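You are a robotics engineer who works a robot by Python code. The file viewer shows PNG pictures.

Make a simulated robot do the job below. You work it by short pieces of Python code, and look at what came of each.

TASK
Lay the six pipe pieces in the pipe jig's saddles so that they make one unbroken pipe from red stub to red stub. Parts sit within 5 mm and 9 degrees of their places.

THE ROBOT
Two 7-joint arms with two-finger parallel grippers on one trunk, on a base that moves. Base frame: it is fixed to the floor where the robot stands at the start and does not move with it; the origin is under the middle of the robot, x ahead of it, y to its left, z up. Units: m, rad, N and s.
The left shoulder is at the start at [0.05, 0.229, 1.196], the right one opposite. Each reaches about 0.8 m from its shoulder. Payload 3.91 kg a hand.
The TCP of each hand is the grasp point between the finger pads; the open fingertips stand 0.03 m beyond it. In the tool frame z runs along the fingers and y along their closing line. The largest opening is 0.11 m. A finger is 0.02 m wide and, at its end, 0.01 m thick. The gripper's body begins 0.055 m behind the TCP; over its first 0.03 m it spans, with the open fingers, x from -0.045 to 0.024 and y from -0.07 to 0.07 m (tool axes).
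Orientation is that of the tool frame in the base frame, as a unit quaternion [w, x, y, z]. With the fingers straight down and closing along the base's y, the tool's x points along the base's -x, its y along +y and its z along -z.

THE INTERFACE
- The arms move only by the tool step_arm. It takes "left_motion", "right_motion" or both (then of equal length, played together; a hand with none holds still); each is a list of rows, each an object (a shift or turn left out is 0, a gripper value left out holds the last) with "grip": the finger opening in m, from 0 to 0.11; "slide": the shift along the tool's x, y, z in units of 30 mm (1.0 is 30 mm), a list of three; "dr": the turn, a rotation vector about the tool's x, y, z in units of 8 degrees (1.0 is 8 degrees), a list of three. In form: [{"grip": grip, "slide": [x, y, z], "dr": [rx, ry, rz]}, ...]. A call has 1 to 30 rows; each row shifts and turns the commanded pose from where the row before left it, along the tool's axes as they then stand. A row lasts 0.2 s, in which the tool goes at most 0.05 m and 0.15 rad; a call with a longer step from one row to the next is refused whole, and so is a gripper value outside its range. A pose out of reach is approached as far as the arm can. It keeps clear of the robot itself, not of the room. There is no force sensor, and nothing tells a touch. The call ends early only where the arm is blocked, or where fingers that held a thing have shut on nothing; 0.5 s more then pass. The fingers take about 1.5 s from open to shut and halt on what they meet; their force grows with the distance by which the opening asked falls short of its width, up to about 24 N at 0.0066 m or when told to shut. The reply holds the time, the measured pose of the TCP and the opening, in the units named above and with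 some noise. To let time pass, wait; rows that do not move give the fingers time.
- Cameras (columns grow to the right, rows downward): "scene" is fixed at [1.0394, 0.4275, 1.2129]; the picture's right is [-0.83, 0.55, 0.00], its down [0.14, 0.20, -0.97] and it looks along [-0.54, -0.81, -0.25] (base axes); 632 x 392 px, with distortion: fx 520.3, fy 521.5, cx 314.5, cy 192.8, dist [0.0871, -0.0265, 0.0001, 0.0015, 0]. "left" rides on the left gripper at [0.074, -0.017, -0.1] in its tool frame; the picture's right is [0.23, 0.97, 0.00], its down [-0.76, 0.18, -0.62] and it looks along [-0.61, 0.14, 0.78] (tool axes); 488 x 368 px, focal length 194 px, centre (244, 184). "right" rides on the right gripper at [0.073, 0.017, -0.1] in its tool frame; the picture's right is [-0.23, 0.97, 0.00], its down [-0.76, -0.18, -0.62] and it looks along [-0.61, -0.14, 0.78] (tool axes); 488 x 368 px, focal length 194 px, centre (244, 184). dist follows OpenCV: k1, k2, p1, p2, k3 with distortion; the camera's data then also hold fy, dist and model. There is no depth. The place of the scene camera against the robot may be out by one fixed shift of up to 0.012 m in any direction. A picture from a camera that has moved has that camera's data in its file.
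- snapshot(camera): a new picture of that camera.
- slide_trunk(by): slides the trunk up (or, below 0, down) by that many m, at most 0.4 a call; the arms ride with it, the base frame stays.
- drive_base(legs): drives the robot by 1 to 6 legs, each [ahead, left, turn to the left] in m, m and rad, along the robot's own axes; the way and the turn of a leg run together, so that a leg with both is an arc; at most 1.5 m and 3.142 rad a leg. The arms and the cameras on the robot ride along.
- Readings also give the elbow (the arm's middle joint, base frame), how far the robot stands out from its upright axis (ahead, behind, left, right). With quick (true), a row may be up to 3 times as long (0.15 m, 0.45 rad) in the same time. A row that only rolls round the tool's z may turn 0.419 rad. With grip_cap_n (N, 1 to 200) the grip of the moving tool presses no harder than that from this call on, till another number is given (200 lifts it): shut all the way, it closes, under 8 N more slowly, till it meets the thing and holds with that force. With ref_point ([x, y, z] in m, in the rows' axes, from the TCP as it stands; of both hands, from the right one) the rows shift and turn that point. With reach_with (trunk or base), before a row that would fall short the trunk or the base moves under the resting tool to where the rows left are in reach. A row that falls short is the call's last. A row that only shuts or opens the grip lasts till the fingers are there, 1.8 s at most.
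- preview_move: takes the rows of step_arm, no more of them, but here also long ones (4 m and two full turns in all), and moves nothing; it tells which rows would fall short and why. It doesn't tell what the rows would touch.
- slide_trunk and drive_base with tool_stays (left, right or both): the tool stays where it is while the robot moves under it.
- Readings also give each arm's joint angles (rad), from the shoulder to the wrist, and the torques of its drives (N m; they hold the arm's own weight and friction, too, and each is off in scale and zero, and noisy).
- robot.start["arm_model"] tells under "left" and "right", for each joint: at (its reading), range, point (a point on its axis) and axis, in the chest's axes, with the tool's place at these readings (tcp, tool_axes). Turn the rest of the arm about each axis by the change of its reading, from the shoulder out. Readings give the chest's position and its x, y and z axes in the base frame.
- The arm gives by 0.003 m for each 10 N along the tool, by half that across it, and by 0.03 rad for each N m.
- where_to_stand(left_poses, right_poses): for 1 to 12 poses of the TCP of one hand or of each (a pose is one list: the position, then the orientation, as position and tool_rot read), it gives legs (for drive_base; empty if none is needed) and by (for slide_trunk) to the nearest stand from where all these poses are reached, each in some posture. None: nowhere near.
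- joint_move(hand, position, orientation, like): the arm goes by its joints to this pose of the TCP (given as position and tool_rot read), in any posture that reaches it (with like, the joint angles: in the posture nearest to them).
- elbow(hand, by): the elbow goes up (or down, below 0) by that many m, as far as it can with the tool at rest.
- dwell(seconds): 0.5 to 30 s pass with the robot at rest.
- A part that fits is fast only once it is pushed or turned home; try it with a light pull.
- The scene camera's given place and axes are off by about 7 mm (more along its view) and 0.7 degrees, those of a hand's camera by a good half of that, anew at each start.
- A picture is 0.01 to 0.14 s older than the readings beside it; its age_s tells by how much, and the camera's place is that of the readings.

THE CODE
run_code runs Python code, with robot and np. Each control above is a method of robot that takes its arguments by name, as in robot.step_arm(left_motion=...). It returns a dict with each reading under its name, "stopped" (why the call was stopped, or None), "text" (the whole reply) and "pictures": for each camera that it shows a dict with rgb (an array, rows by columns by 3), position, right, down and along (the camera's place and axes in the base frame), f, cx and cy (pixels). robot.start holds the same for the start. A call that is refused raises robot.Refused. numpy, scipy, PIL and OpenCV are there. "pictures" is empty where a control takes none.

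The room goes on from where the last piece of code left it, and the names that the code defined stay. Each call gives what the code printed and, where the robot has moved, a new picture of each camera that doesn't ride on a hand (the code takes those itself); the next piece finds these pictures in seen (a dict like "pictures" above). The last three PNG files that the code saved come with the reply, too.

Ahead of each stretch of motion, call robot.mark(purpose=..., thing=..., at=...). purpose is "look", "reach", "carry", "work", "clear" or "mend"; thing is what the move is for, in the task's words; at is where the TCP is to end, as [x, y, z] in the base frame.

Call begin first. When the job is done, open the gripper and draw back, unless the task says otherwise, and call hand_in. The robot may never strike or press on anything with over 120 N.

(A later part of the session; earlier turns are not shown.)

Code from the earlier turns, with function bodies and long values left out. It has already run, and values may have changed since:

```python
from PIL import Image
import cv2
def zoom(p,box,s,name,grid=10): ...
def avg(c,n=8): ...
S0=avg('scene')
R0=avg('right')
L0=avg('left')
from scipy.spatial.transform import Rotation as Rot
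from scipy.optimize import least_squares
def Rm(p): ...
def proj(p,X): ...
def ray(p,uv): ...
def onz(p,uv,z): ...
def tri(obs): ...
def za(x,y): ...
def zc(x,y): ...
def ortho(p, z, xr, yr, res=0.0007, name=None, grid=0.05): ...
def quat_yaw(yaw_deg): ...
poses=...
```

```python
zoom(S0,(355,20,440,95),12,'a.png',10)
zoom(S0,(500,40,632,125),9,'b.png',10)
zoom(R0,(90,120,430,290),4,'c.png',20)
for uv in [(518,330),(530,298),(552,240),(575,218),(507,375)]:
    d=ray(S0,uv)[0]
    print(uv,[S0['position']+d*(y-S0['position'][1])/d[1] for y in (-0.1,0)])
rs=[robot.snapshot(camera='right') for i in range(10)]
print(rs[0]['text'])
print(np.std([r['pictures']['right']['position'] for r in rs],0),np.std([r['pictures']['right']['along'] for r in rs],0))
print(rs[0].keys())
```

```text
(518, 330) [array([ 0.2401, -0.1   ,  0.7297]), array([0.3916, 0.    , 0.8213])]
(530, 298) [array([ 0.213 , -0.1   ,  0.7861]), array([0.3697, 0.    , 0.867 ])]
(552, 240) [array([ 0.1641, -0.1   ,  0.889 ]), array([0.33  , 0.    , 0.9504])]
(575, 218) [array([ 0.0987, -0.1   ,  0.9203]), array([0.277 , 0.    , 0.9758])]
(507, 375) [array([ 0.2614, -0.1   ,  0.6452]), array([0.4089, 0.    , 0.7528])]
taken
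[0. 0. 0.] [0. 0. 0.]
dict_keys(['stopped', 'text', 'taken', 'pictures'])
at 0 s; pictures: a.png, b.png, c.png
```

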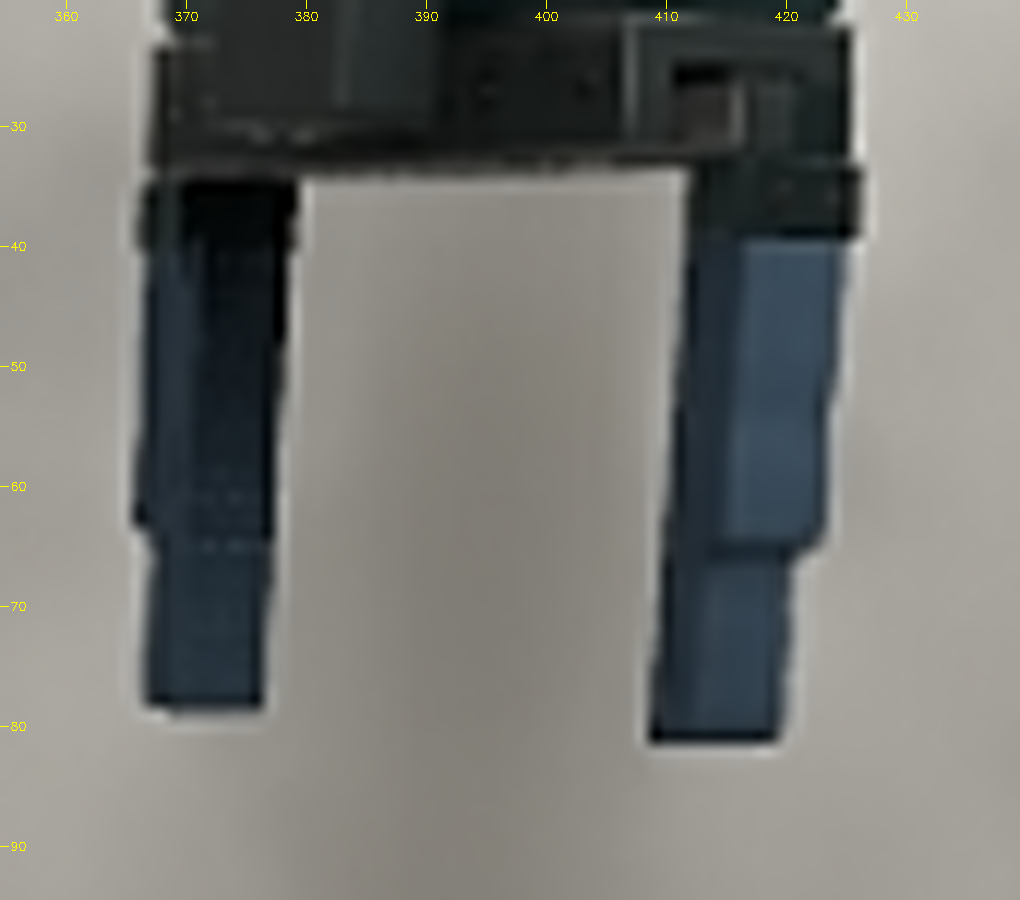

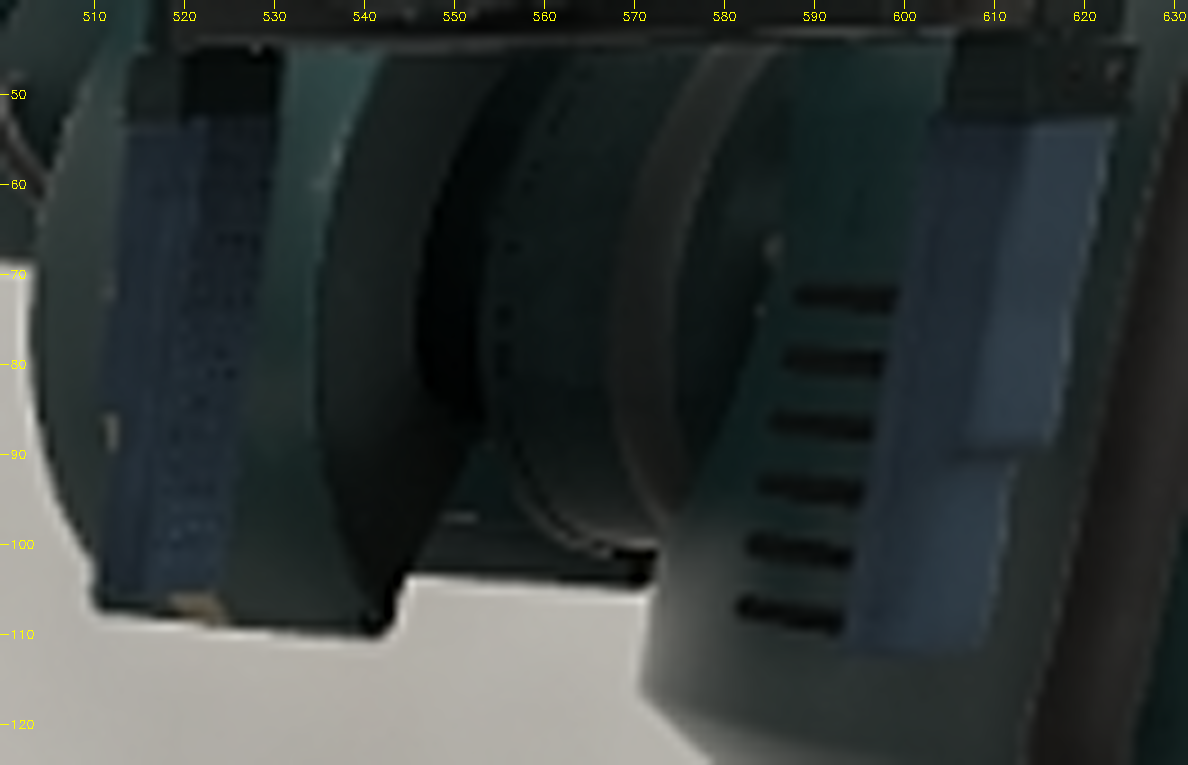

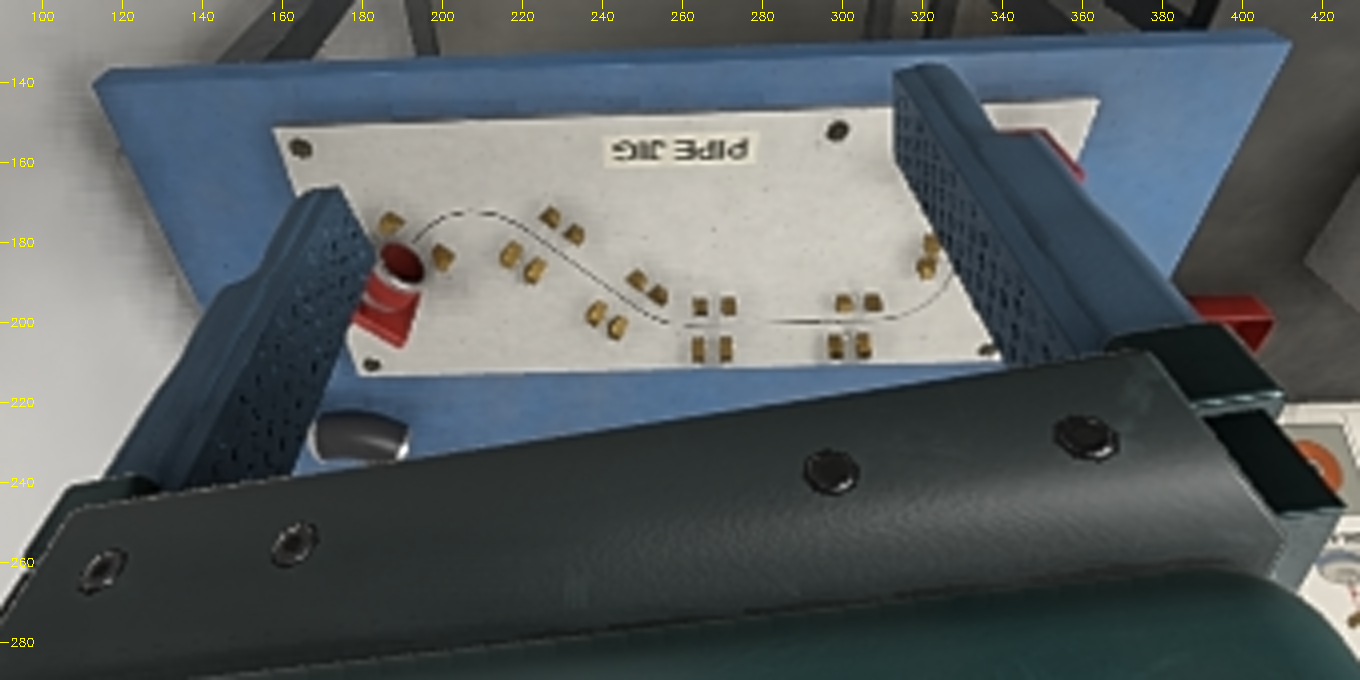

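```python
def corr(p,d):
    M=Rm(p); q=dict(p)
    q['position']=p['position']+M.T@d[:3]
    M2=(M.T@Rot.from_rotvec(d[3:6]).as_matrix()).T
    q['right'],q['down'],q['along']=M2; return q
def qR(q): return Rot.from_quat([q[1],q[2],q[3],q[0]])
def zl(x,y): return (x/6-0.5,70+y/6-0.5)
st=robot.start
def toolpt(r,h,v): return np.array(r[h+'_position'])+qR(r[h+'_tool_rot']).apply(v)
# plate model: origin at near-left corner, a=depth, b=width(to the right)
def unpack(x):
    return x[0:6],x[6:12],x[12:18],x[18:]
def plate(m):
    x0,y0,z,th,D,W,bi,bl,hb=m[:9]
    u=np.array([np.cos(th),np.sin(th),0]);v=np.array([-np.sin(th),np.cos(th),0]);o=np.array([x0,y0,z]);k=np.array([0,0,1.])
    return dict(cLN=o,cLF=o+D*u,cRN=o-W*v,cRF=o+D*u-W*v,bRN=o+bi*u-(W-bi)*v+hb*k,bRF=o+(D-bi)*u-(W-bi)*v+hb*k,bLF=o+(D-bi)*u-bi*v+hb*k,bLN=o+bi*u-bl*v+hb*k,
      tL=o+m[9]*u+m[10]*v-m[12]*k,tR=o+m[13]*u+m[11]*v-m[12]*k,cLNb=o-m[12]*k,cLFb=o+D*u-m[12]*k,
      l1=o+m[14]*u-m[15]*v,l2=o+m[16]*u-m[15]*v,l3=o+m[14]*u-m[17]*v,l4=o+m[16]*u-m[17]*v)
oS=dict(bRN=za(636,177),bRF=za(111,227),bLN=za(1022,494),bLF=za(499,848),cRN=za(661,167),cRF=za(66,226),cLN=za(1360,733),cLF=za(455,903),cLNb=za(1359,765),cLFb=za(456,936),tR=za(640,117),tL=(340+362/3-.5,1027/3-.5))
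oR=dict(bRN=zc(91,162),bRF=zc(197,487),bLN=zc(896,136),bLF=zc(1121,465),cRN=zc(49,132),cRF=zc(182,504),cLN=zc(1289,88),tR=(90+93/4-.5,120+85/4-.5),tL=(90+1292/4-.5,120+43/4-.5),l1=zc(777,137),l2=zc(772,188),l3=zc(543,144),l4=zc(548,194))
oL=dict(bLN=zl(716,400),bLF=zl(1008,849),cLN=zl(1151,516),cLF=zl(1036,870),tL=zl(1429,541),l1=zl(566,344),l2=zl(570,396),l3=zl(241,228),l4=zl(252,287))
def res(x):
    dS,dR,dL,m=unpack(x); pl=plate(m); r=[]
    for p,o,s in [(corr(S0,dS),oS,0.4),(corr(R0,dR),oR,0.4),(corr(L0,dL),oL,0.4)]:
        for k,uv in o.items(): r+=list((proj(p,pl[k])[0]-uv)/s)
    p=corr(S0,dS)
    for h,v,uv in [('right',(0,-.06,.03),(371.4,78.6)),('right',(0,.06,.03),(413.9,81.5)),('left',(0,-.06,.03),(517,108.3)),('left',(0,.06,.03),(600.7,112))]:
        r+=list((proj(p,toolpt(st,h,v))[0]-uv)/0.8)
    r+=list(dS[:3]/0.007)+list(dS[3:]/0.008)+list(dR[:3]/0.0025)+list(dR[3:]/0.005)+list(dL[:3]/0.0025)+list(dL[3:]/0.005)
    r+=[(m[8]-0.003)/0.001]
    return np.array(r)
x0=np.r_[np.zeros(18),0.55,-0.086,0.875,-0.19,0.225,0.51,0.012,0.157,0.003,-0.03,0.11,-0.61,0.008,-0.03,0.007,0.21,0.03,0.30]
sol=least_squares(res,x0); dS,dR,dL,m=unpack(sol.x)
print(sol.cost,dS,dR,dL,m,np.degrees(m[3]),sep='\n'); print(np.round(sol.fun,1))
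C=np.linalg.inv(sol.jac.T@sol.jac);print(np.sqrt(np.diag(C))[18:])
Sc=corr(S0,dS)
ortho(Sc,m[2]-m[12]+0.021,(0.4,1.05),(-0.72,0.05),name='a.png');
ortho(corr(R0,dR),m[2],(0.4,1.05),(-0.72,0.05),name='b.png');
```

```text
31.461796356163525
[ 0.0027 -0.0022 -0.0053 -0.0076  0.0108 -0.0203]
[ 0.0011 -0.0026 -0.006   0.0058  0.0059 -0.0017]
[-0.0017  0.0022  0.003  -0.0052  0.0051 -0.0005]
[ 0.5445 -0.0763  0.8723 -0.1892  0.2267  0.5127  0.0144  0.1582  0.0026 -0.0284  0.1091 -0.6186  0.0088 -0.0282  0.0149  0.2083  0.0379  0.307 ]
-10.840520033152515
[ 0.4 -0.5  0.7 -0.2  0.3  0.4  0.5 -0.2 -0.4  0.8 -0.4  0.1 -0.1  0.1 -0.1 -0.6 -0.5  0.7 -0.4  1.3 -0.  -0.3  0.1 -1.2  0.1  0.2  0.7  0.8  0.8
  0.   0.3 -0.6  0.  -0.7 -1.   0.3  0.   0.4  0.1 -0.   0.6  0.1 -0.2  0.4  0.2 -1.3 -0.2  0.7 -1.2 -0.7 -0.6 -0.9  1.  -0.4 -1.1 -0.1 -0.3  0.1
  0.1  1.1  0.4 -0.6 -0.4  0.6  0.1 -0.3  0.7  0.9 -0.1  0.7 -0.2  0.8  0.4 -3.4  0.3  1.6  0.4 -0.3 -0.8 -0.9  1.3 -2.5  0.5 -1.1 -2.4  1.2  1.2
 -0.3 -0.7  0.9  1.2 -1.   1.  -0.1 -0.4]
[0.0018 0.0014 0.0016 0.0031 0.0011 0.0023 0.0004 0.0009 0.0004 0.0007 0.0008 0.003  0.0005 0.0009 0.0007 0.001  0.0008 0.0014]
at 0 s; pictures: a.png, b.png
```

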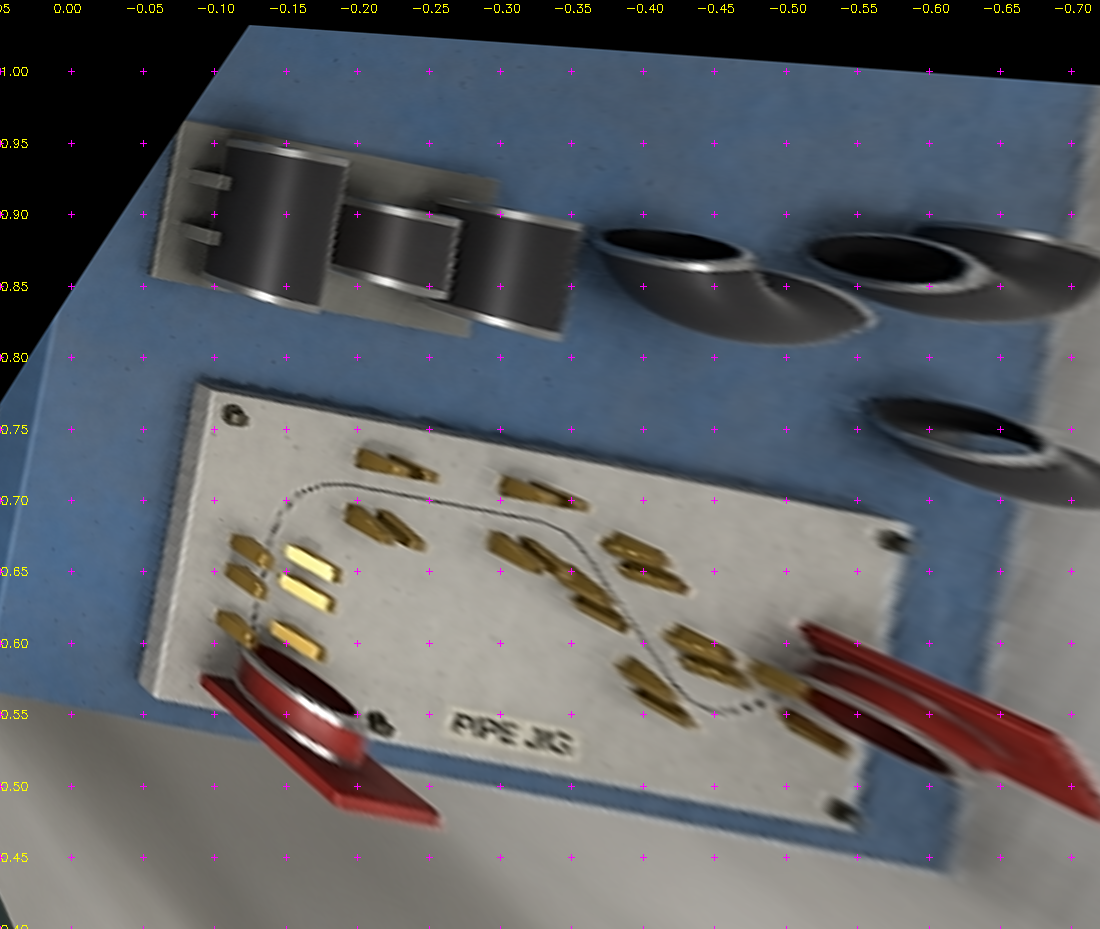

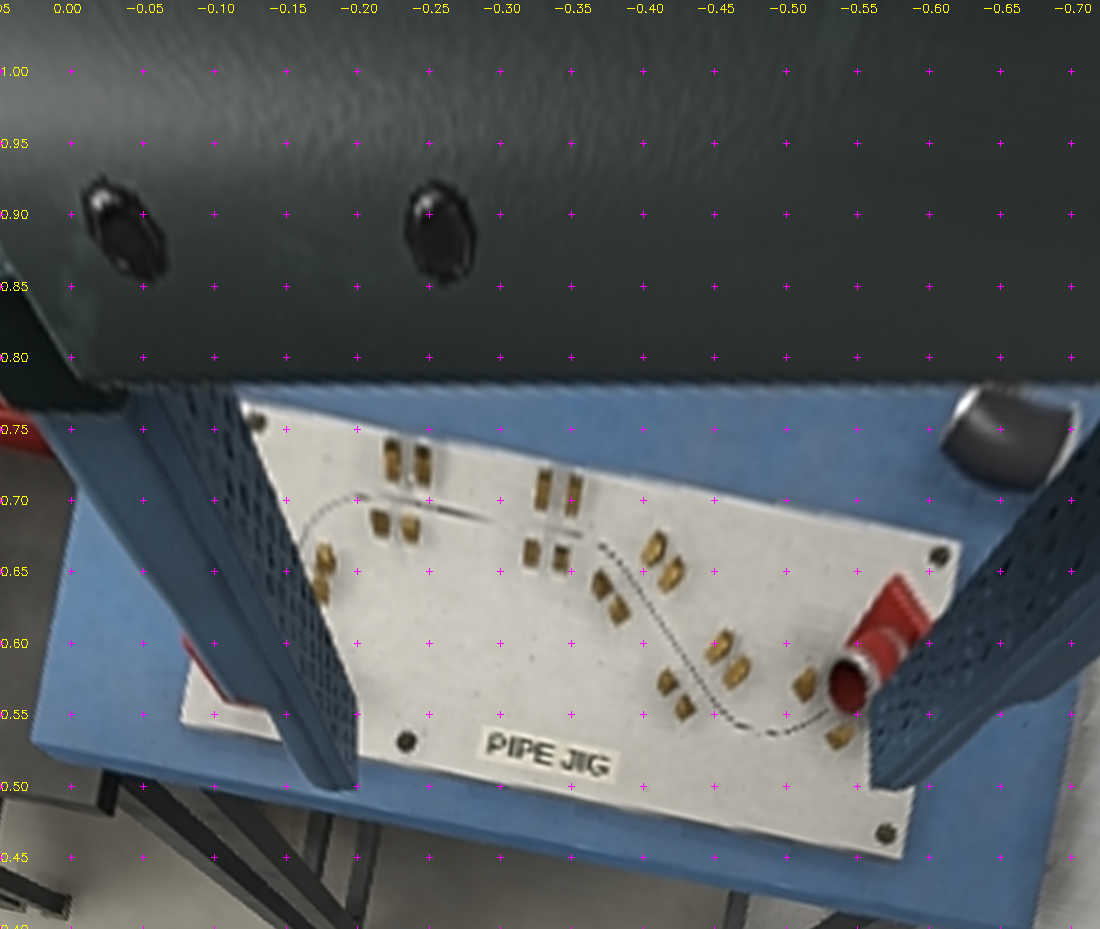

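```python
from scipy.ndimage import map_coordinates, gaussian_filter
G=dict(r=0.020,R=0.0215,w=0.005,ri=0.0175)
def cl(pc,s):
    # centre line: returns pos, tangent (world). pc: x,y,z,psi,beta,Rb,L1,L2,(pitch,roll)
    s=np.atleast_1d(s).astype(float); h=pc['beta']*pc['Rb']/2
    a=np.clip(s,-h,h)/pc['Rb']; e=s-np.clip(s,-h,h)
    t=np.stack([np.cos(a),np.sin(a),0*a],1)
    p=np.stack([pc['Rb']*np.sin(a),pc['Rb']*(1-np.cos(a)),0*a],1)+t*e[:,None]
    M=Rot.from_euler('ZYX',[pc['psi'],pc.get('pitch',0),pc.get('roll',0)]).as_matrix()
    return p@M.T+np.array([pc['x'],pc['y'],pc['z']]),t@M.T,M[:,2]
def srange(pc):
    h=pc['beta']*pc['Rb']/2; return -h-pc['L']-pc.get('dL',0),h+pc['L']-pc.get('dL',0)
def sdf(pc,g,X):
    M=Rot.from_euler('ZYX',[pc['psi'],pc.get('pitch',0),pc.get('roll',0)]).as_matrix()
    q=(X-np.array([pc['x'],pc['y'],pc['z']]))@M; Rb=pc['Rb']
    a=np.clip(np.arctan2(q[...,0],Rb-q[...,1]),-pc['beta']/2,pc['beta']/2)
    dx=q[...,0]-Rb*np.sin(a); dy=q[...,1]-Rb*(1-np.cos(a))
    s=a*Rb+dx*np.cos(a)+dy*np.sin(a); rho=np.hypot(-dx*np.sin(a)+dy*np.cos(a),q[...,2])
    s0,s1=srange(pc); e=np.maximum(s0-s,s-s1)
    tube=np.maximum(np.maximum(rho-g['r'],g['ri']-rho),e)
    ring=np.maximum(np.maximum(rho-g['R'],g['ri']-rho),np.maximum(e,-e-g['w']))
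    return np.minimum(tube,ring)
NS,NA=24,36
def contour(pc,g,C):
    # returns pts, tangents, kind
    s0,s1=srange(pc); pts=[];tg=[];kind=[]
    s=np.linspace(s0+g['w']+0.002,s1-g['w']-0.002,NS)
    def sil(s,sg):
        p,t,k=cl(pc,s); d=C-p; d-=t*(d*t).sum(1)[:,None]; D=np.linalg.norm(d,axis=1)[:,None]; d/=D
        c=np.clip(g['r']/D,0,0.999); return p+g['r']*(c*d+sg*np.sqrt(1-c*c)*np.cross(t,d))
    for sg in (1,-1):
        a=sil(s,sg); pts.append(a); tg.append((sil(s+1e-4,sg)-a)/1e-4); kind+=[0]*NS
    A=np.linspace(0,2*np.pi,NA,endpoint=False)[:,None]
    for se,sg in ((s0,1),(s1,-1)):
        for ss,rr,kd in ((se,g['R'],1),(se+sg*g['w'],g['R'],2),(se,g['ri'],3)):
            p,t,k=cl(pc,ss); n=np.cross(k,t[0])
            pts.append(p+rr*(np.cos(A)*n+np.sin(A)*k)); tg.append(-np.sin(A)*n+np.cos(A)*k)
            facing=((C-p[0])@t[0])*(-sg)>0
            if kd==1 and facing:
                rad=np.cos(A)*n+np.sin(A)*k
                kind+=list(np.where(((C-pts[-1])*rad).sum(1)>0,4,1))
            else: kind+=[kd]*NA
    return np.vstack(pts),np.vstack(tg),np.array(kind)
def visible(X,C,pcs,g):
    d=C-X; D=np.linalg.norm(d,axis=1)[:,None]; d/=D
    ts=np.r_[np.arange(0.001,0.05,0.0007),np.arange(0.05,0.25,0.0012)]
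    Q=X[:,None,:]+d[:,None,:]*np.minimum(ts[None,:],D)[:,:,None]
    v=np.ones(len(X),bool)
    for pc in pcs: v&=sdf(pc,g,Q).min(1)>-0.0002
    return v
def overlay(p,pcs,g,box,s,name,extra=None):
    x0,y0,x1,y1=box
    im=cv2.resize(np.ascontiguousarray(p['rgb'][y0:y1,x0:x1]).astype(np.float32),None,fx=s,fy=s,interpolation=cv2.INTER_CUBIC)
    im=(255*(np.clip(im,0,255)/255)**0.75).astype(np.uint8)
    def dots(X,col):
        X=X[(X-p['position'])@p['along']>0.02]
        if len(X)==0: return
        for u,v in proj(p,X):
            if abs(u)<3000 and abs(v)<3000: cv2.circle(im,(int(round((u-x0+.5)*s-.5)),int(round((v-y0+.5)*s-.5))),1,col,-1)
    for pc in pcs:
        X,T,k=contour(pc,g,p['position']); v=visible(X,p['position'],pcs,g)
        dots(X[v],(0,255,0))
    if extra is not None: dots(np.array(extra),(255,0,255))
    Image.fromarray(im).save(name)
def zb(x,y): return (50+x/6-0.5,190+y/6-0.5)
zt=m[2]-m[12]
for n,uv in dict(e45=(560,170),e2=(217,264),e2far=(120,198),e1=(295,437),e1far=(360,315),mL=(292,615),mR=(650,568),sL=(365,755),sR=(637,715),lL=(238,977),lR=(820,872)).items():
    print(n,onz(Sc,zb(*uv),zt+0.0215+(0.003 if n[0]!='e' else 0)))
print(onz(corr(R0,dR),[zc(112,600),zc(247,605),zc(180,595)],zt+0.0215))
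print(onz(corr(L0,dL),[zl(75,880),zl(180,872)],zt+0.0215))
```

```text
e45 [[ 0.7509 -0.6175  0.885 ]]
e2 [[ 0.8675 -0.5738  0.885 ]]
e2far [[ 0.88   -0.6579  0.885 ]]
e1 [[ 0.8791 -0.4169  0.885 ]]
e1far [[ 0.842  -0.5049  0.885 ]]
mL [[ 0.9053 -0.2976  0.888 ]]
mR [[ 0.8282 -0.2792  0.888 ]]
sL [[ 0.9077 -0.219   0.888 ]]
sR [[ 0.8543 -0.2061  0.888 ]]
lL [[ 0.9475 -0.1436  0.888 ]]
lR [[ 0.8445 -0.1211  0.888 ]]
[[ 0.7224 -0.6834  0.885 ]
 [ 0.7438 -0.6112  0.885 ]
 [ 0.727  -0.6444  0.885 ]]
[[ 0.8666 -0.5766  0.885 ]
 [ 0.8484 -0.5239  0.885 ]]
at 0 s; pictures: none, as the robot has not moved
```

```python
rad=np.radians;deg=np.degrees
def mk(x,y,z,psi,beta,Rb,L): return dict(x=x,y=y,z=z,psi=rad(psi),beta=rad(beta),Rb=Rb,L=L)
def from_ends(a,b,beta,Rb,L,z):
    a=np.array(a);b=np.array(b);psi=np.arctan2(*(b-a)[::-1]); pc=mk(0,0,z,deg(psi),beta,Rb,L)
    e=cl(pc,srange(pc))[0].mean(0); pc['x'],pc['y']=(a+b)/2-e[:2]; return pc
PC=dict(long=from_ends((0.842,-0.1206),(0.950,-0.144),0,1,0.055,0.888),short=from_ends((0.852,-0.2056),(0.910,-0.2195),0,1,0.03,0.888),med=from_ends((0.826,-0.279),(0.908,-0.298),0,1,0.0425,0.888),
 e1=from_ends((0.8791,-0.4169),(0.842,-0.5049),90,0.045,0.02,0.885),e2=from_ends((0.8675,-0.5738),(0.88,-0.662),90,0.045,0.02,0.885),e45=from_ends((0.7509,-0.6175),(0.7224,-0.6834),45,0.045,0.02,0.885))
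overlay(Sc,list(PC.values()),G,(50,190,210,392),6,'a.png')
```

```text
at 0 s; pictures: a.png
```

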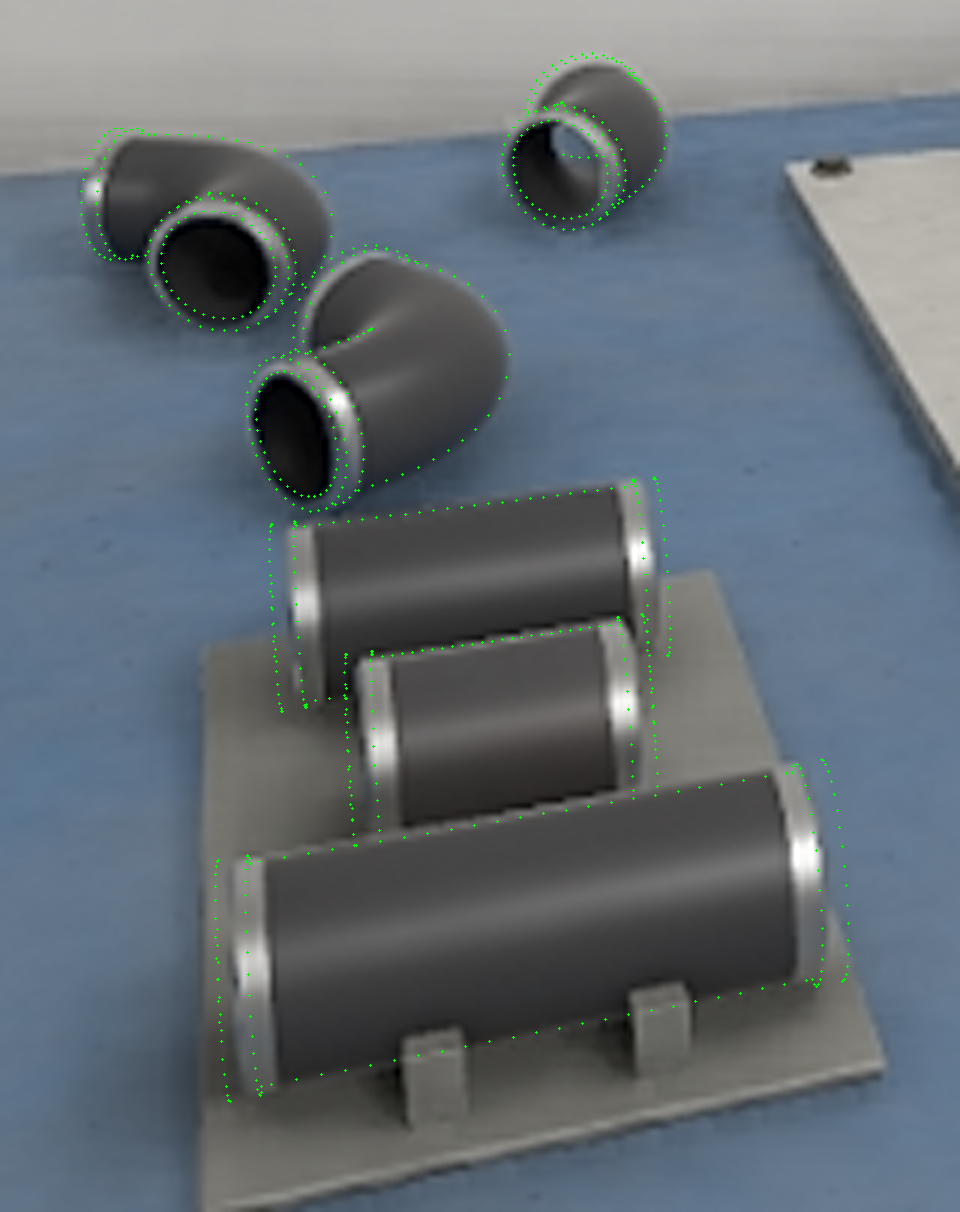

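```python
import copy
def find_edges(p,uv,nrm,rng,thr=4):
    ts=np.arange(-rng-1,rng+1.01,0.25)
    tan=np.stack([-nrm[:,1],nrm[:,0]],1)
    prof=0
    for o in (-0.7,0,0.7):
        Q=uv[:,None,:]+nrm[:,None,:]*ts[None,:,None]+o*tan[:,None,:]
        prof=prof+np.stack([map_coordinates(p['sp'][c],[Q[...,1],Q[...,0]],order=3,prefilter=False,mode='nearest') for c in range(3)],-1)/3
    gr=np.linalg.norm(prof[:,4:]-prof[:,:-4],axis=2)/np.sqrt(3); tt=ts[2:-2]
    ismax=np.zeros_like(gr,bool); ismax[:,1:-1]=(gr[:,1:-1]>=gr[:,:-2])&(gr[:,1:-1]>=gr[:,2:])
    sc=gr*ismax*np.exp(-0.5*(tt/(rng*0.8))**2)
    i=np.clip(sc.argmax(1),1,len(tt)-2); j=np.arange(len(uv))
    a,b,c=gr[j,i-1],gr[j,i],gr[j,i+1]
    off=tt[i]+0.25*np.clip(0.5*(a-c)/(a-2*b+c-1e-9),-1,1)
    H,W=p['rgb'].shape[:2]
    ok=(sc.max(1)>0)&(b>thr)&(uv[:,0]>3)&(uv[:,0]<W-4)&(uv[:,1]>3)&(uv[:,1]<H-4)
    return off,ok,b
from scipy.ndimage import spline_filter
def prep(p):
    if 'sp' not in p: p['sp']=[spline_filter(p['rgb'][...,c].astype(float),order=3,mode='nearest') for c in range(3)]
    return p
for p in (S0,R0,L0): prep(p)
Sc=corr(S0,dS)
def measure(p,pc,pcs,g,rng,mask=None):
    X,T,k=contour(pc,g,p['position']); v=visible(X,p['position'],pcs,g)&(k!=4)&((X-p['position'])@p['along']>0.02)
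    uv=proj(p,X); t=proj(p,X+1e-4*T)-uv; t/=np.linalg.norm(t,axis=1)[:,None]+1e-12; n=np.stack([-t[:,1],t[:,0]],1)
    uv=np.clip(uv,-50,2000)
    off,ok,b=find_edges(p,uv,n,rng); ok&=v
    if mask is not None:
        H,W=mask.shape; ok&=mask[np.clip(uv[:,1].round().astype(int),0,H-1),np.clip(uv[:,0].round().astype(int),0,W-1)]
    return np.where(ok)[0],(uv+n*off[:,None])[ok],n[ok],np.clip(b[ok]/20,0.2,1)
def fit(views,PC,g,free,gfree=(),rngs=(3,2,1.5,1.2),others=()):
    PC=copy.deepcopy(PC); g=dict(g)
    keys=[(n,k) for n,ks in free.items() for k in ks]
    def setx(x):
        for (n,k),v in zip(keys,x): PC[n][k]=v
        for k,v in zip(gfree,x[len(keys):]): g[k]=v
    x=np.array([PC[n].get(k,0) for n,k in keys]+[g[k] for k in gfree])
    for rng in rngs:
        M=[(p,n,measure(p,PC[n],list(PC.values())+list(others),g,rng,p.get('mask'))) for p in views for n in free]
        def f(x):
            setx(x); r=[]
            for p,n,(i,uv,nr,w) in M:
                if len(i): r.append(((proj(p,contour(PC[n],g,p['position'])[0][i])-uv)*nr).sum(1)*w)
            return np.concatenate(r)
        s=least_squares(f,x,loss='cauchy',f_scale=0.2*rng,x_scale=np.array([0.02 if k in('psi','pitch','roll','beta') else 0.001 for n,k in keys]+[0.001]*len(gfree)),max_nfev=15); x=s.x; setx(x)
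    print('n',len(s.fun),'med',np.median(abs(s.fun)).round(3))
    return PC,g
def show(PC):
    for n,pc in PC.items(): print(n,{k:round(float(deg(v)),2) if k in('psi','beta','pitch','roll') else round(float(v),4) for k,v in pc.items()})
for n in('long','short','med'): PC[n]['L']-=0.003
G['R']=0.0205
for n in('e1','e2','e45'): PC[n]['z']=zt+0.0203
PC1,G1=fit([Sc],PC,G,dict(long=['x','y','psi','L'],short=['x','y','psi','L'],med=['x','y','psi','L'],e1=['x','y','psi','L','Rb'],e2=['x','y','psi','L','Rb'],e45=['x','y','psi','L']),('r','R','w','ri'))
show(PC1);print(G1)
overlay(Sc,list(PC1.values()),G1,(50,190,210,392),6,'a.png')
```

```text
n 562 med 0.134
long {'x': 0.9031, 'y': -0.1354, 'z': 0.888, 'psi': -12.42, 'beta': 0.0, 'Rb': 1.0, 'L': 0.0445}
short {'x': 0.855, 'y': -0.2074, 'z': 0.888, 'psi': -10.48, 'beta': 0.0, 'Rb': 1.0, 'L': 0.0536}
med {'x': 0.9856, 'y': -0.3116, 'z': 0.888, 'psi': -10.12, 'beta': 0.0, 'Rb': 1.0, 'L': -0.0821}
e1 {'x': 0.8379, 'y': -0.4481, 'z': 0.8838, 'psi': -114.43, 'beta': 90.0, 'Rb': 0.0428, 'L': 0.0187}
e2 {'x': 0.8497, 'y': -0.6178, 'z': 0.8838, 'psi': -84.06, 'beta': 90.0, 'Rb': 0.0487, 'L': 0.0137}
e45 {'x': 0.7264, 'y': -0.6495, 'z': 0.8838, 'psi': -113.54, 'beta': 45.0, 'Rb': 0.045, 'L': 0.0213}
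{'r': np.float64(0.020698659018779285), 'R': np.float64(0.01783825262790545), 'w': np.float64(0.00031780388679159265), 'ri': np.float64(0.01791584202615894)}
at 0 s; pictures: a.png
```

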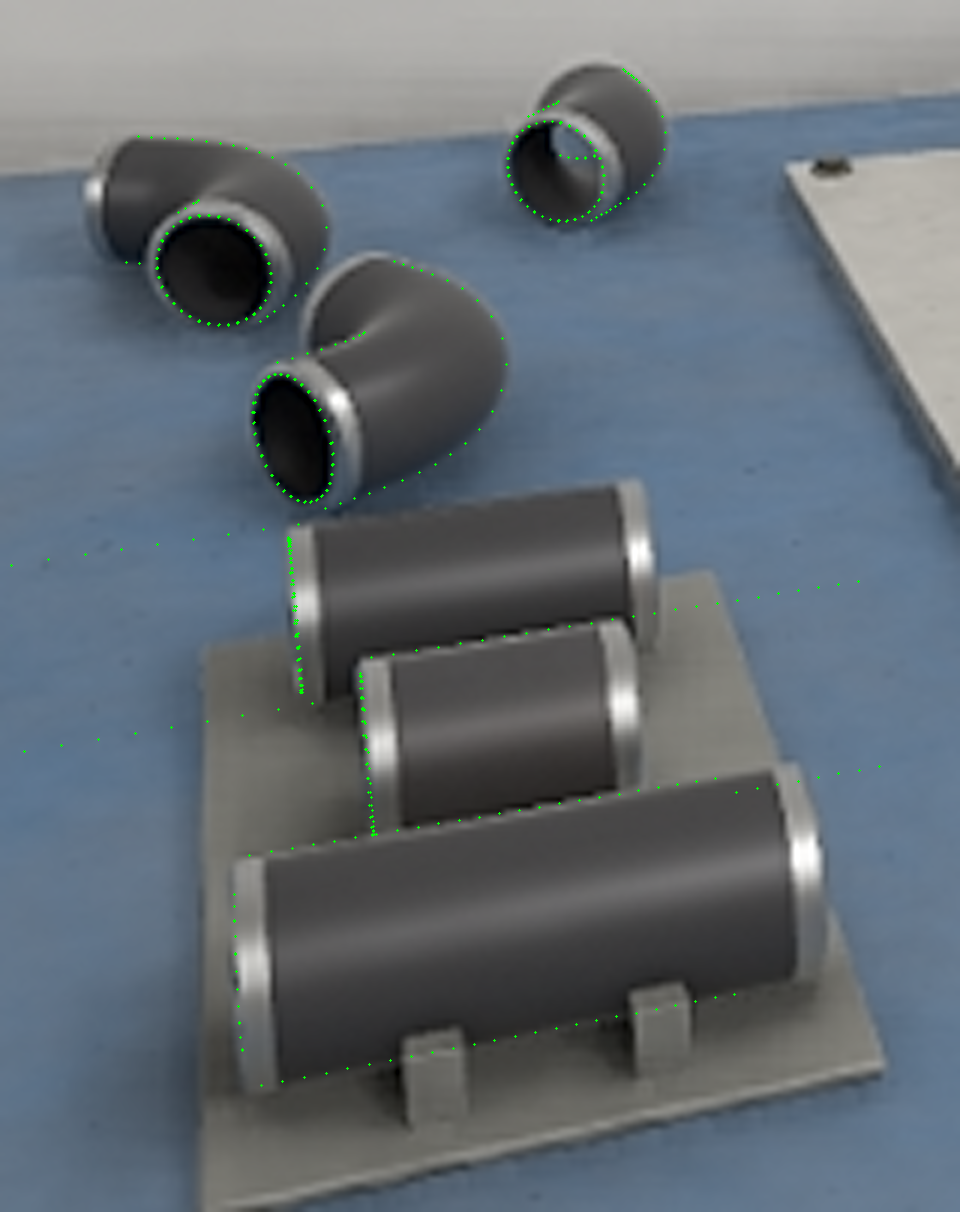

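```python
def find_edges(p,uv,nrm,rng,thr=4,pol=None):
    ts=np.arange(-rng-1,rng+1.01,0.25)
    tan=np.stack([-nrm[:,1],nrm[:,0]],1); prof=0
    for o in (-0.7,0,0.7):
        Q=uv[:,None,:]+nrm[:,None,:]*ts[None,:,None]+o*tan[:,None,:]
        prof=prof+np.stack([map_coordinates(p['sp'][c],[Q[...,1],Q[...,0]],order=3,prefilter=False,mode='nearest') for c in range(3)],-1)/3
    d=prof[:,4:]-prof[:,:-4]
    gr=np.linalg.norm(d,axis=2)/np.sqrt(3); tt=ts[2:-2]
    if pol is not None: gr=np.where(pol[:,None]==0,gr,np.maximum(0,d.mean(2)*pol[:,None]))
    ismax=np.zeros_like(gr,bool); ismax[:,1:-1]=(gr[:,1:-1]>=gr[:,:-2])&(gr[:,1:-1]>=gr[:,2:])
    sc=gr*ismax*np.exp(-0.5*(tt/(rng*0.7))**2)
    i=np.clip(sc.argmax(1),1,len(tt)-2); j=np.arange(len(uv))
    a,b,c=gr[j,i-1],gr[j,i],gr[j,i+1]
    off=tt[i]+0.25*np.clip(0.5*(a-c)/(a-2*b+c-1e-9),-1,1)
    H,W=p['rgb'].shape[:2]
    ok=(sc.max(1)>0)&(b>thr)&(uv[:,0]>3)&(uv[:,0]<W-4)&(uv[:,1]>3)&(uv[:,1]<H-4)
    return off,ok,b
def measure(p,pc,pcs,g,rng,mask=None):
    C=p['position']
    X,T,k=contour(pc,g,C); v=visible(X,C,pcs,g)&(k!=4)&((X-C)@p['along']>0.02)
    uv=proj(p,X); t=proj(p,X+1e-4*T)-uv; t/=np.linalg.norm(t,axis=1)[:,None]+1e-12; n=np.stack([-t[:,1],t[:,0]],1)
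    g2=dict(g); g2['w']-=1e-4; g2['ri']+=1e-4; g2['r']+=1e-4
    pol=np.sign(((proj(p,contour(pc,g2,C)[0])-uv)*n).sum(1))*np.isin(k,(0,2,3))
    # outer ring edges only where well apart from the other ring edges
    o=np.where(v&np.isin(k,(2,3)))[0]
    for i in np.where(v&(k==1))[0]:
        for j in (i+NA,i+2*NA):
            if v[j] and abs((uv[j]-uv[i])@n[i])<2.5: v[i]=False
    uv=np.clip(uv,-50,2000)
    off,ok,b=find_edges(p,uv,n,rng,pol=pol); ok&=v
    if rng>2.1: ok&=k!=1
    if mask is not None:
        H,W=mask.shape; ok&=mask[np.clip(uv[:,1].round().astype(int),0,H-1),np.clip(uv[:,0].round().astype(int),0,W-1)]
    return np.where(ok)[0],(uv+n*off[:,None])[ok],n[ok],np.clip(b[ok]/20,0.2,1)
def fit(views,PC,g,free,gfree=(),rngs=(3,2,1.5,1.2),others=()):
    PC=copy.deepcopy(PC); g=dict(g)
    keys=[(n,k) for n,ks in free.items() for k in ks]
    def setx(x):
        for (n,k),v in zip(keys,x): PC[n][k]=v
        for k,v in zip(gfree,x[len(keys):]): g[k]=float(v)
    x=np.array([PC[n].get(k,0) for n,k in keys]+[g[k] for k in gfree],float); xi=x.copy()
    sc=np.array([0.02 if k in('psi','pitch','roll','beta') else 0.001 for n,k in keys]+[0.0003]*len(gfree))
    for rng in rngs:
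        M=[(p,n,measure(p,PC[n],list(PC.values())+list(others),g,rng,p.get('mask'))) for p in views for n in free]
        def f(x):
            setx(x); r=[]
            for p,n,(i,uv,nr,w) in M:
                if len(i): r.append(((proj(p,contour(PC[n],g,p['position'])[0][i])-uv)*nr).sum(1)*w)
            return np.concatenate(r+[(x-xi)/sc*0.03])
        s=least_squares(f,x,loss='cauchy',f_scale=0.25*rng,x_scale=sc,max_nfev=15); x=s.x; setx(x)
    print('n',len(s.fun),'med',np.median(abs(s.fun)).round(3))
    return PC,g
G=dict(r=0.020,R=0.0205,w=0.005,ri=0.0172)
PC1,G1=fit([Sc],PC,G,dict(long=['x','y','psi','L'],short=['x','y','psi','L'],med=['x','y','psi','L'],e1=['x','y','psi','L','Rb'],e2=['x','y','psi','L','Rb'],e45=['x','y','psi','L']),('r','R','w','ri'))
show(PC1);print(G1)
overlay(Sc,list(PC1.values()),G1,(50,190,210,392),6,'a.png')
AM=robot.start['arm_model']
def fk(q,h='right'):
    a=AM[h]; R=np.eye(3); t=np.zeros(3); pts=[]
    for i in range(7):
        p=np.array(a['point'][i]); ax=np.array(a['axis'][i]); ax=ax/np.linalg.norm(ax)
        pts.append(R@p+t)
        Ri=Rot.from_rotvec(ax*(q[i]-a['at'][i])).as_matrix()
        t=R@(p-Ri@p)+t; R=R@Ri
    return R@np.array(a['tcp'])+t,R@np.array(a['tool_axes']).T,np.array(pts)
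def Ryaw(y): return (Rot.from_euler('z',y,degrees=True)*Rot.from_quat([0,1,0,0]))
def ik(pos,yaw,base,q0,h='right'):
    B=Rot.from_euler('z',base[2],degrees=True); p=B.inv().apply(np.array(pos)-[base[0],base[1],base[3]]); Rt=(B.inv()*Ryaw(yaw))
    lo,hi=np.array(AM[h]['range']).T
    def f(q):
        t,R,_=fk(q,h); return np.r_[(t-p)*100,(Rot.from_matrix(R)*Rt.inv()).as_rotvec()*30,(q-q0)*0.1]
    s=least_squares(f,np.clip(q0,lo+1e-3,hi-1e-3),bounds=(lo,hi)); t,R,pts=fk(s.x,h)
    return s.x,np.linalg.norm(s.fun[:6]),B.apply(pts)+[base[0],base[1],base[3]]
TH=-10.85
seq=[('short',(0.881,-0.213,0.91),0),('pl',(0.62,-0.155,0.92),0),('e1',(0.838,-0.448,0.905),-103),('A',(0.69,-0.18,0.92),-225),('long',(0.896,-0.132,0.91),-180),('pl',(0.69,-0.28,0.92),-270),('e45',(0.726,-0.649,0.905),-283),('pl',(0.665,-0.37,0.92),-112.5),('med',(0.867,-0.288,0.91),-180),('pl',(0.61,-0.42,0.92),-135),('e2',(0.85,-0.618,0.905),-73),('B',(0.537,-0.49,0.92),-90)]
def sim(base,seq):
    q=np.array(AM['right']['at']); B=Rot.from_euler('z',base[2],degrees=True)
    p0=B.apply(AM['right']['tcp'])+[base[0],base[1],base[3]]; y0=base[2]
    for n,p,th in seq:
        for a in np.linspace(0,1,7)[1:]:
            q,e,pts=ik(p0+(np.array(p)-p0)*a,y0+(th+TH-y0)*a,base,q)
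        p0=np.array(p);y0=th+TH
        print(n,q.round(2),round(e,2),'elbow',pts[3].round(2),'v %.2f'%(pts[3][:2]@[0.188,0.982]),'reach %.2f'%np.linalg.norm(pts[5]-pts[1]))
for base in [(0.235,-0.2,35,1.196),(0.235,-0.2,50,1.196)]:
    print(base); sim(base,seq)
```

```text
n 631 med 0.147
long {'x': 0.8971, 'y': -0.1328, 'z': 0.888, 'psi': -10.45, 'beta': 0.0, 'Rb': 1.0, 'L': 0.0516}
short {'x': 0.882, 'y': -0.2095, 'z': 0.888, 'psi': -11.58, 'beta': 0.0, 'Rb': 1.0, 'L': 0.0268}
med {'x': 0.8668, 'y': -0.2894, 'z': 0.888, 'psi': -11.05, 'beta': 0.0, 'Rb': 1.0, 'L': 0.0392}
e1 {'x': 0.8367, 'y': -0.4483, 'z': 0.8838, 'psi': -113.89, 'beta': 90.0, 'Rb': 0.0435, 'L': 0.0197}
e2 {'x': 0.8482, 'y': -0.6194, 'z': 0.8838, 'psi': -83.06, 'beta': 90.0, 'Rb': 0.046, 'L': 0.018}
e45 {'x': 0.7271, 'y': -0.6455, 'z': 0.8838, 'psi': -116.47, 'beta': 45.0, 'Rb': 0.045, 'L': 0.0185}
{'r': 0.01999456463379851, 'R': 0.020820655151361105, 'w': 0.0055416376715982105, 'ri': 0.017963368104890815}
(0.235, -0.2, 35, 1.196)
short [-1.15  2.47  0.42  1.33 -0.9   0.89 -2.13] 0.0 elbow [ 0.71 -0.38  1.28] v -0.24 reach 0.50
pl [-1.01  2.57  0.58  2.22 -1.54  0.78 -0.95] 0.0 elbow [ 0.69 -0.36  1.32] v -0.22 reach 0.31
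e1 [-0.45  1.87 -0.17  1.61 -1.27  0.94 -0.56] 0.0 elbow [ 0.62 -0.57  1.27] v -0.44 reach 0.45
A [-0.9   2.57  0.35  2.07 -1.31  0.65  2.59] 0.0 elbow [ 0.68 -0.37  1.34] v -0.23 reach 0.35
long [-1.15  2.57  0.48  1.31 -0.88  0.87  1.1 ] 3.9 elbow [ 0.7  -0.35  1.29] v -0.21 reach 0.51
pl [-0.67  2.57 -0.11  2.2  -1.13  0.39  3.  ] 0.98 elbow [ 0.65 -0.4   1.39] v -0.27 reach 0.31
e45 [ 0.25  2.09 -1.36  1.65 -0.79  0.63  1.82] 0.0 elbow [ 0.54 -0.6   1.33] v -0.49 reach 0.44
pl [ 0.13  1.89 -0.68  2.35 -1.72  0.96  0.32] 0.0 elbow [ 0.58 -0.6   1.28] v -0.48 reach 0.27
med [ 0.68  1.01 -0.59  1.49 -2.01  1.7   1.03] 0.0 elbow [ 0.65 -0.5   1.07] v -0.37 reach 0.47
pl [ 0.32  2.11 -1.1   2.51 -1.84  0.74  0.69] 0.0 elbow [ 0.54 -0.61  1.33] v -0.49 reach 0.23
e2 [ 0.54  1.72 -1.11  1.22 -1.23  1.1  -1.62] 0.0 elbow [ 0.58 -0.62  1.23] v -0.50 reach 0.52
B [ 0.71  2.35 -1.73  2.51 -1.86  0.63 -0.53] 2.01 elbow [ 0.43 -0.63  1.35] v -0.54 reach 0.23
(0.235, -0.2, 50, 1.196)
short [-0.81  2.01  0.18  1.57 -1.2   0.93 -1.98] 0.0 elbow [ 0.73 -0.4   1.27] v -0.26 reach 0.46
pl [-0.79  2.27  0.25  2.43 -1.75  0.79 -0.77] 0.0 elbow [ 0.72 -0.34  1.32] v -0.20 reach 0.25
e1 [ 0.09  2.07 -1.13  1.71 -0.89  0.63 -0.83] 0.0 elbow [ 0.65 -0.49  1.33] v -0.36 reach 0.43
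A [-0.65  2.57 -0.16  2.28 -1.34  0.35  2.67] 0.0 elbow [ 0.68 -0.29  1.39] v -0.15 reach 0.29
long [-1.06  2.25  0.35  1.38 -0.99  0.9   1.14] 0.0 elbow [ 0.74 -0.32  1.28] v -0.17 reach 0.50
pl [-0.52  2.57 -0.6   2.37 -1.17  0.11  3.  ] 0.55 elbow [ 0.67 -0.32  1.41] v -0.19 reach 0.27
e45 [ 0.8   2.28 -1.98  1.6  -0.8   0.67  1.68] 0.0 elbow [ 0.54 -0.58  1.32] v -0.46 reach 0.45
pl [ 0.64  2.21 -1.46  2.44 -1.77  0.75  0.24] 0.0 elbow [ 0.58 -0.55  1.33] v -0.43 reach 0.25
med [ 0.75  1.63 -1.1   1.69 -1.57  1.22  1.13] 0.0 elbow [ 0.68 -0.5   1.2 ] v -0.37 reach 0.44
pl [ 0.71  2.4  -1.76  2.51 -1.86  0.61  0.47] 0.7 elbow [ 0.52 -0.56  1.36] v -0.45 reach 0.23
e2 [ 1.17  2.03 -1.86  1.23 -1.14  1.05 -1.75] 0.0 elbow [ 0.59 -0.58  1.24] v -0.46 reach 0.52
B [ 0.56  2.57 -2.14  2.51 -2.11  0.24 -0.43] 0.44 elbow [ 0.49 -0.54  1.4 ] v -0.43 reach 0.23
at 0 s; pictures: a.png
```

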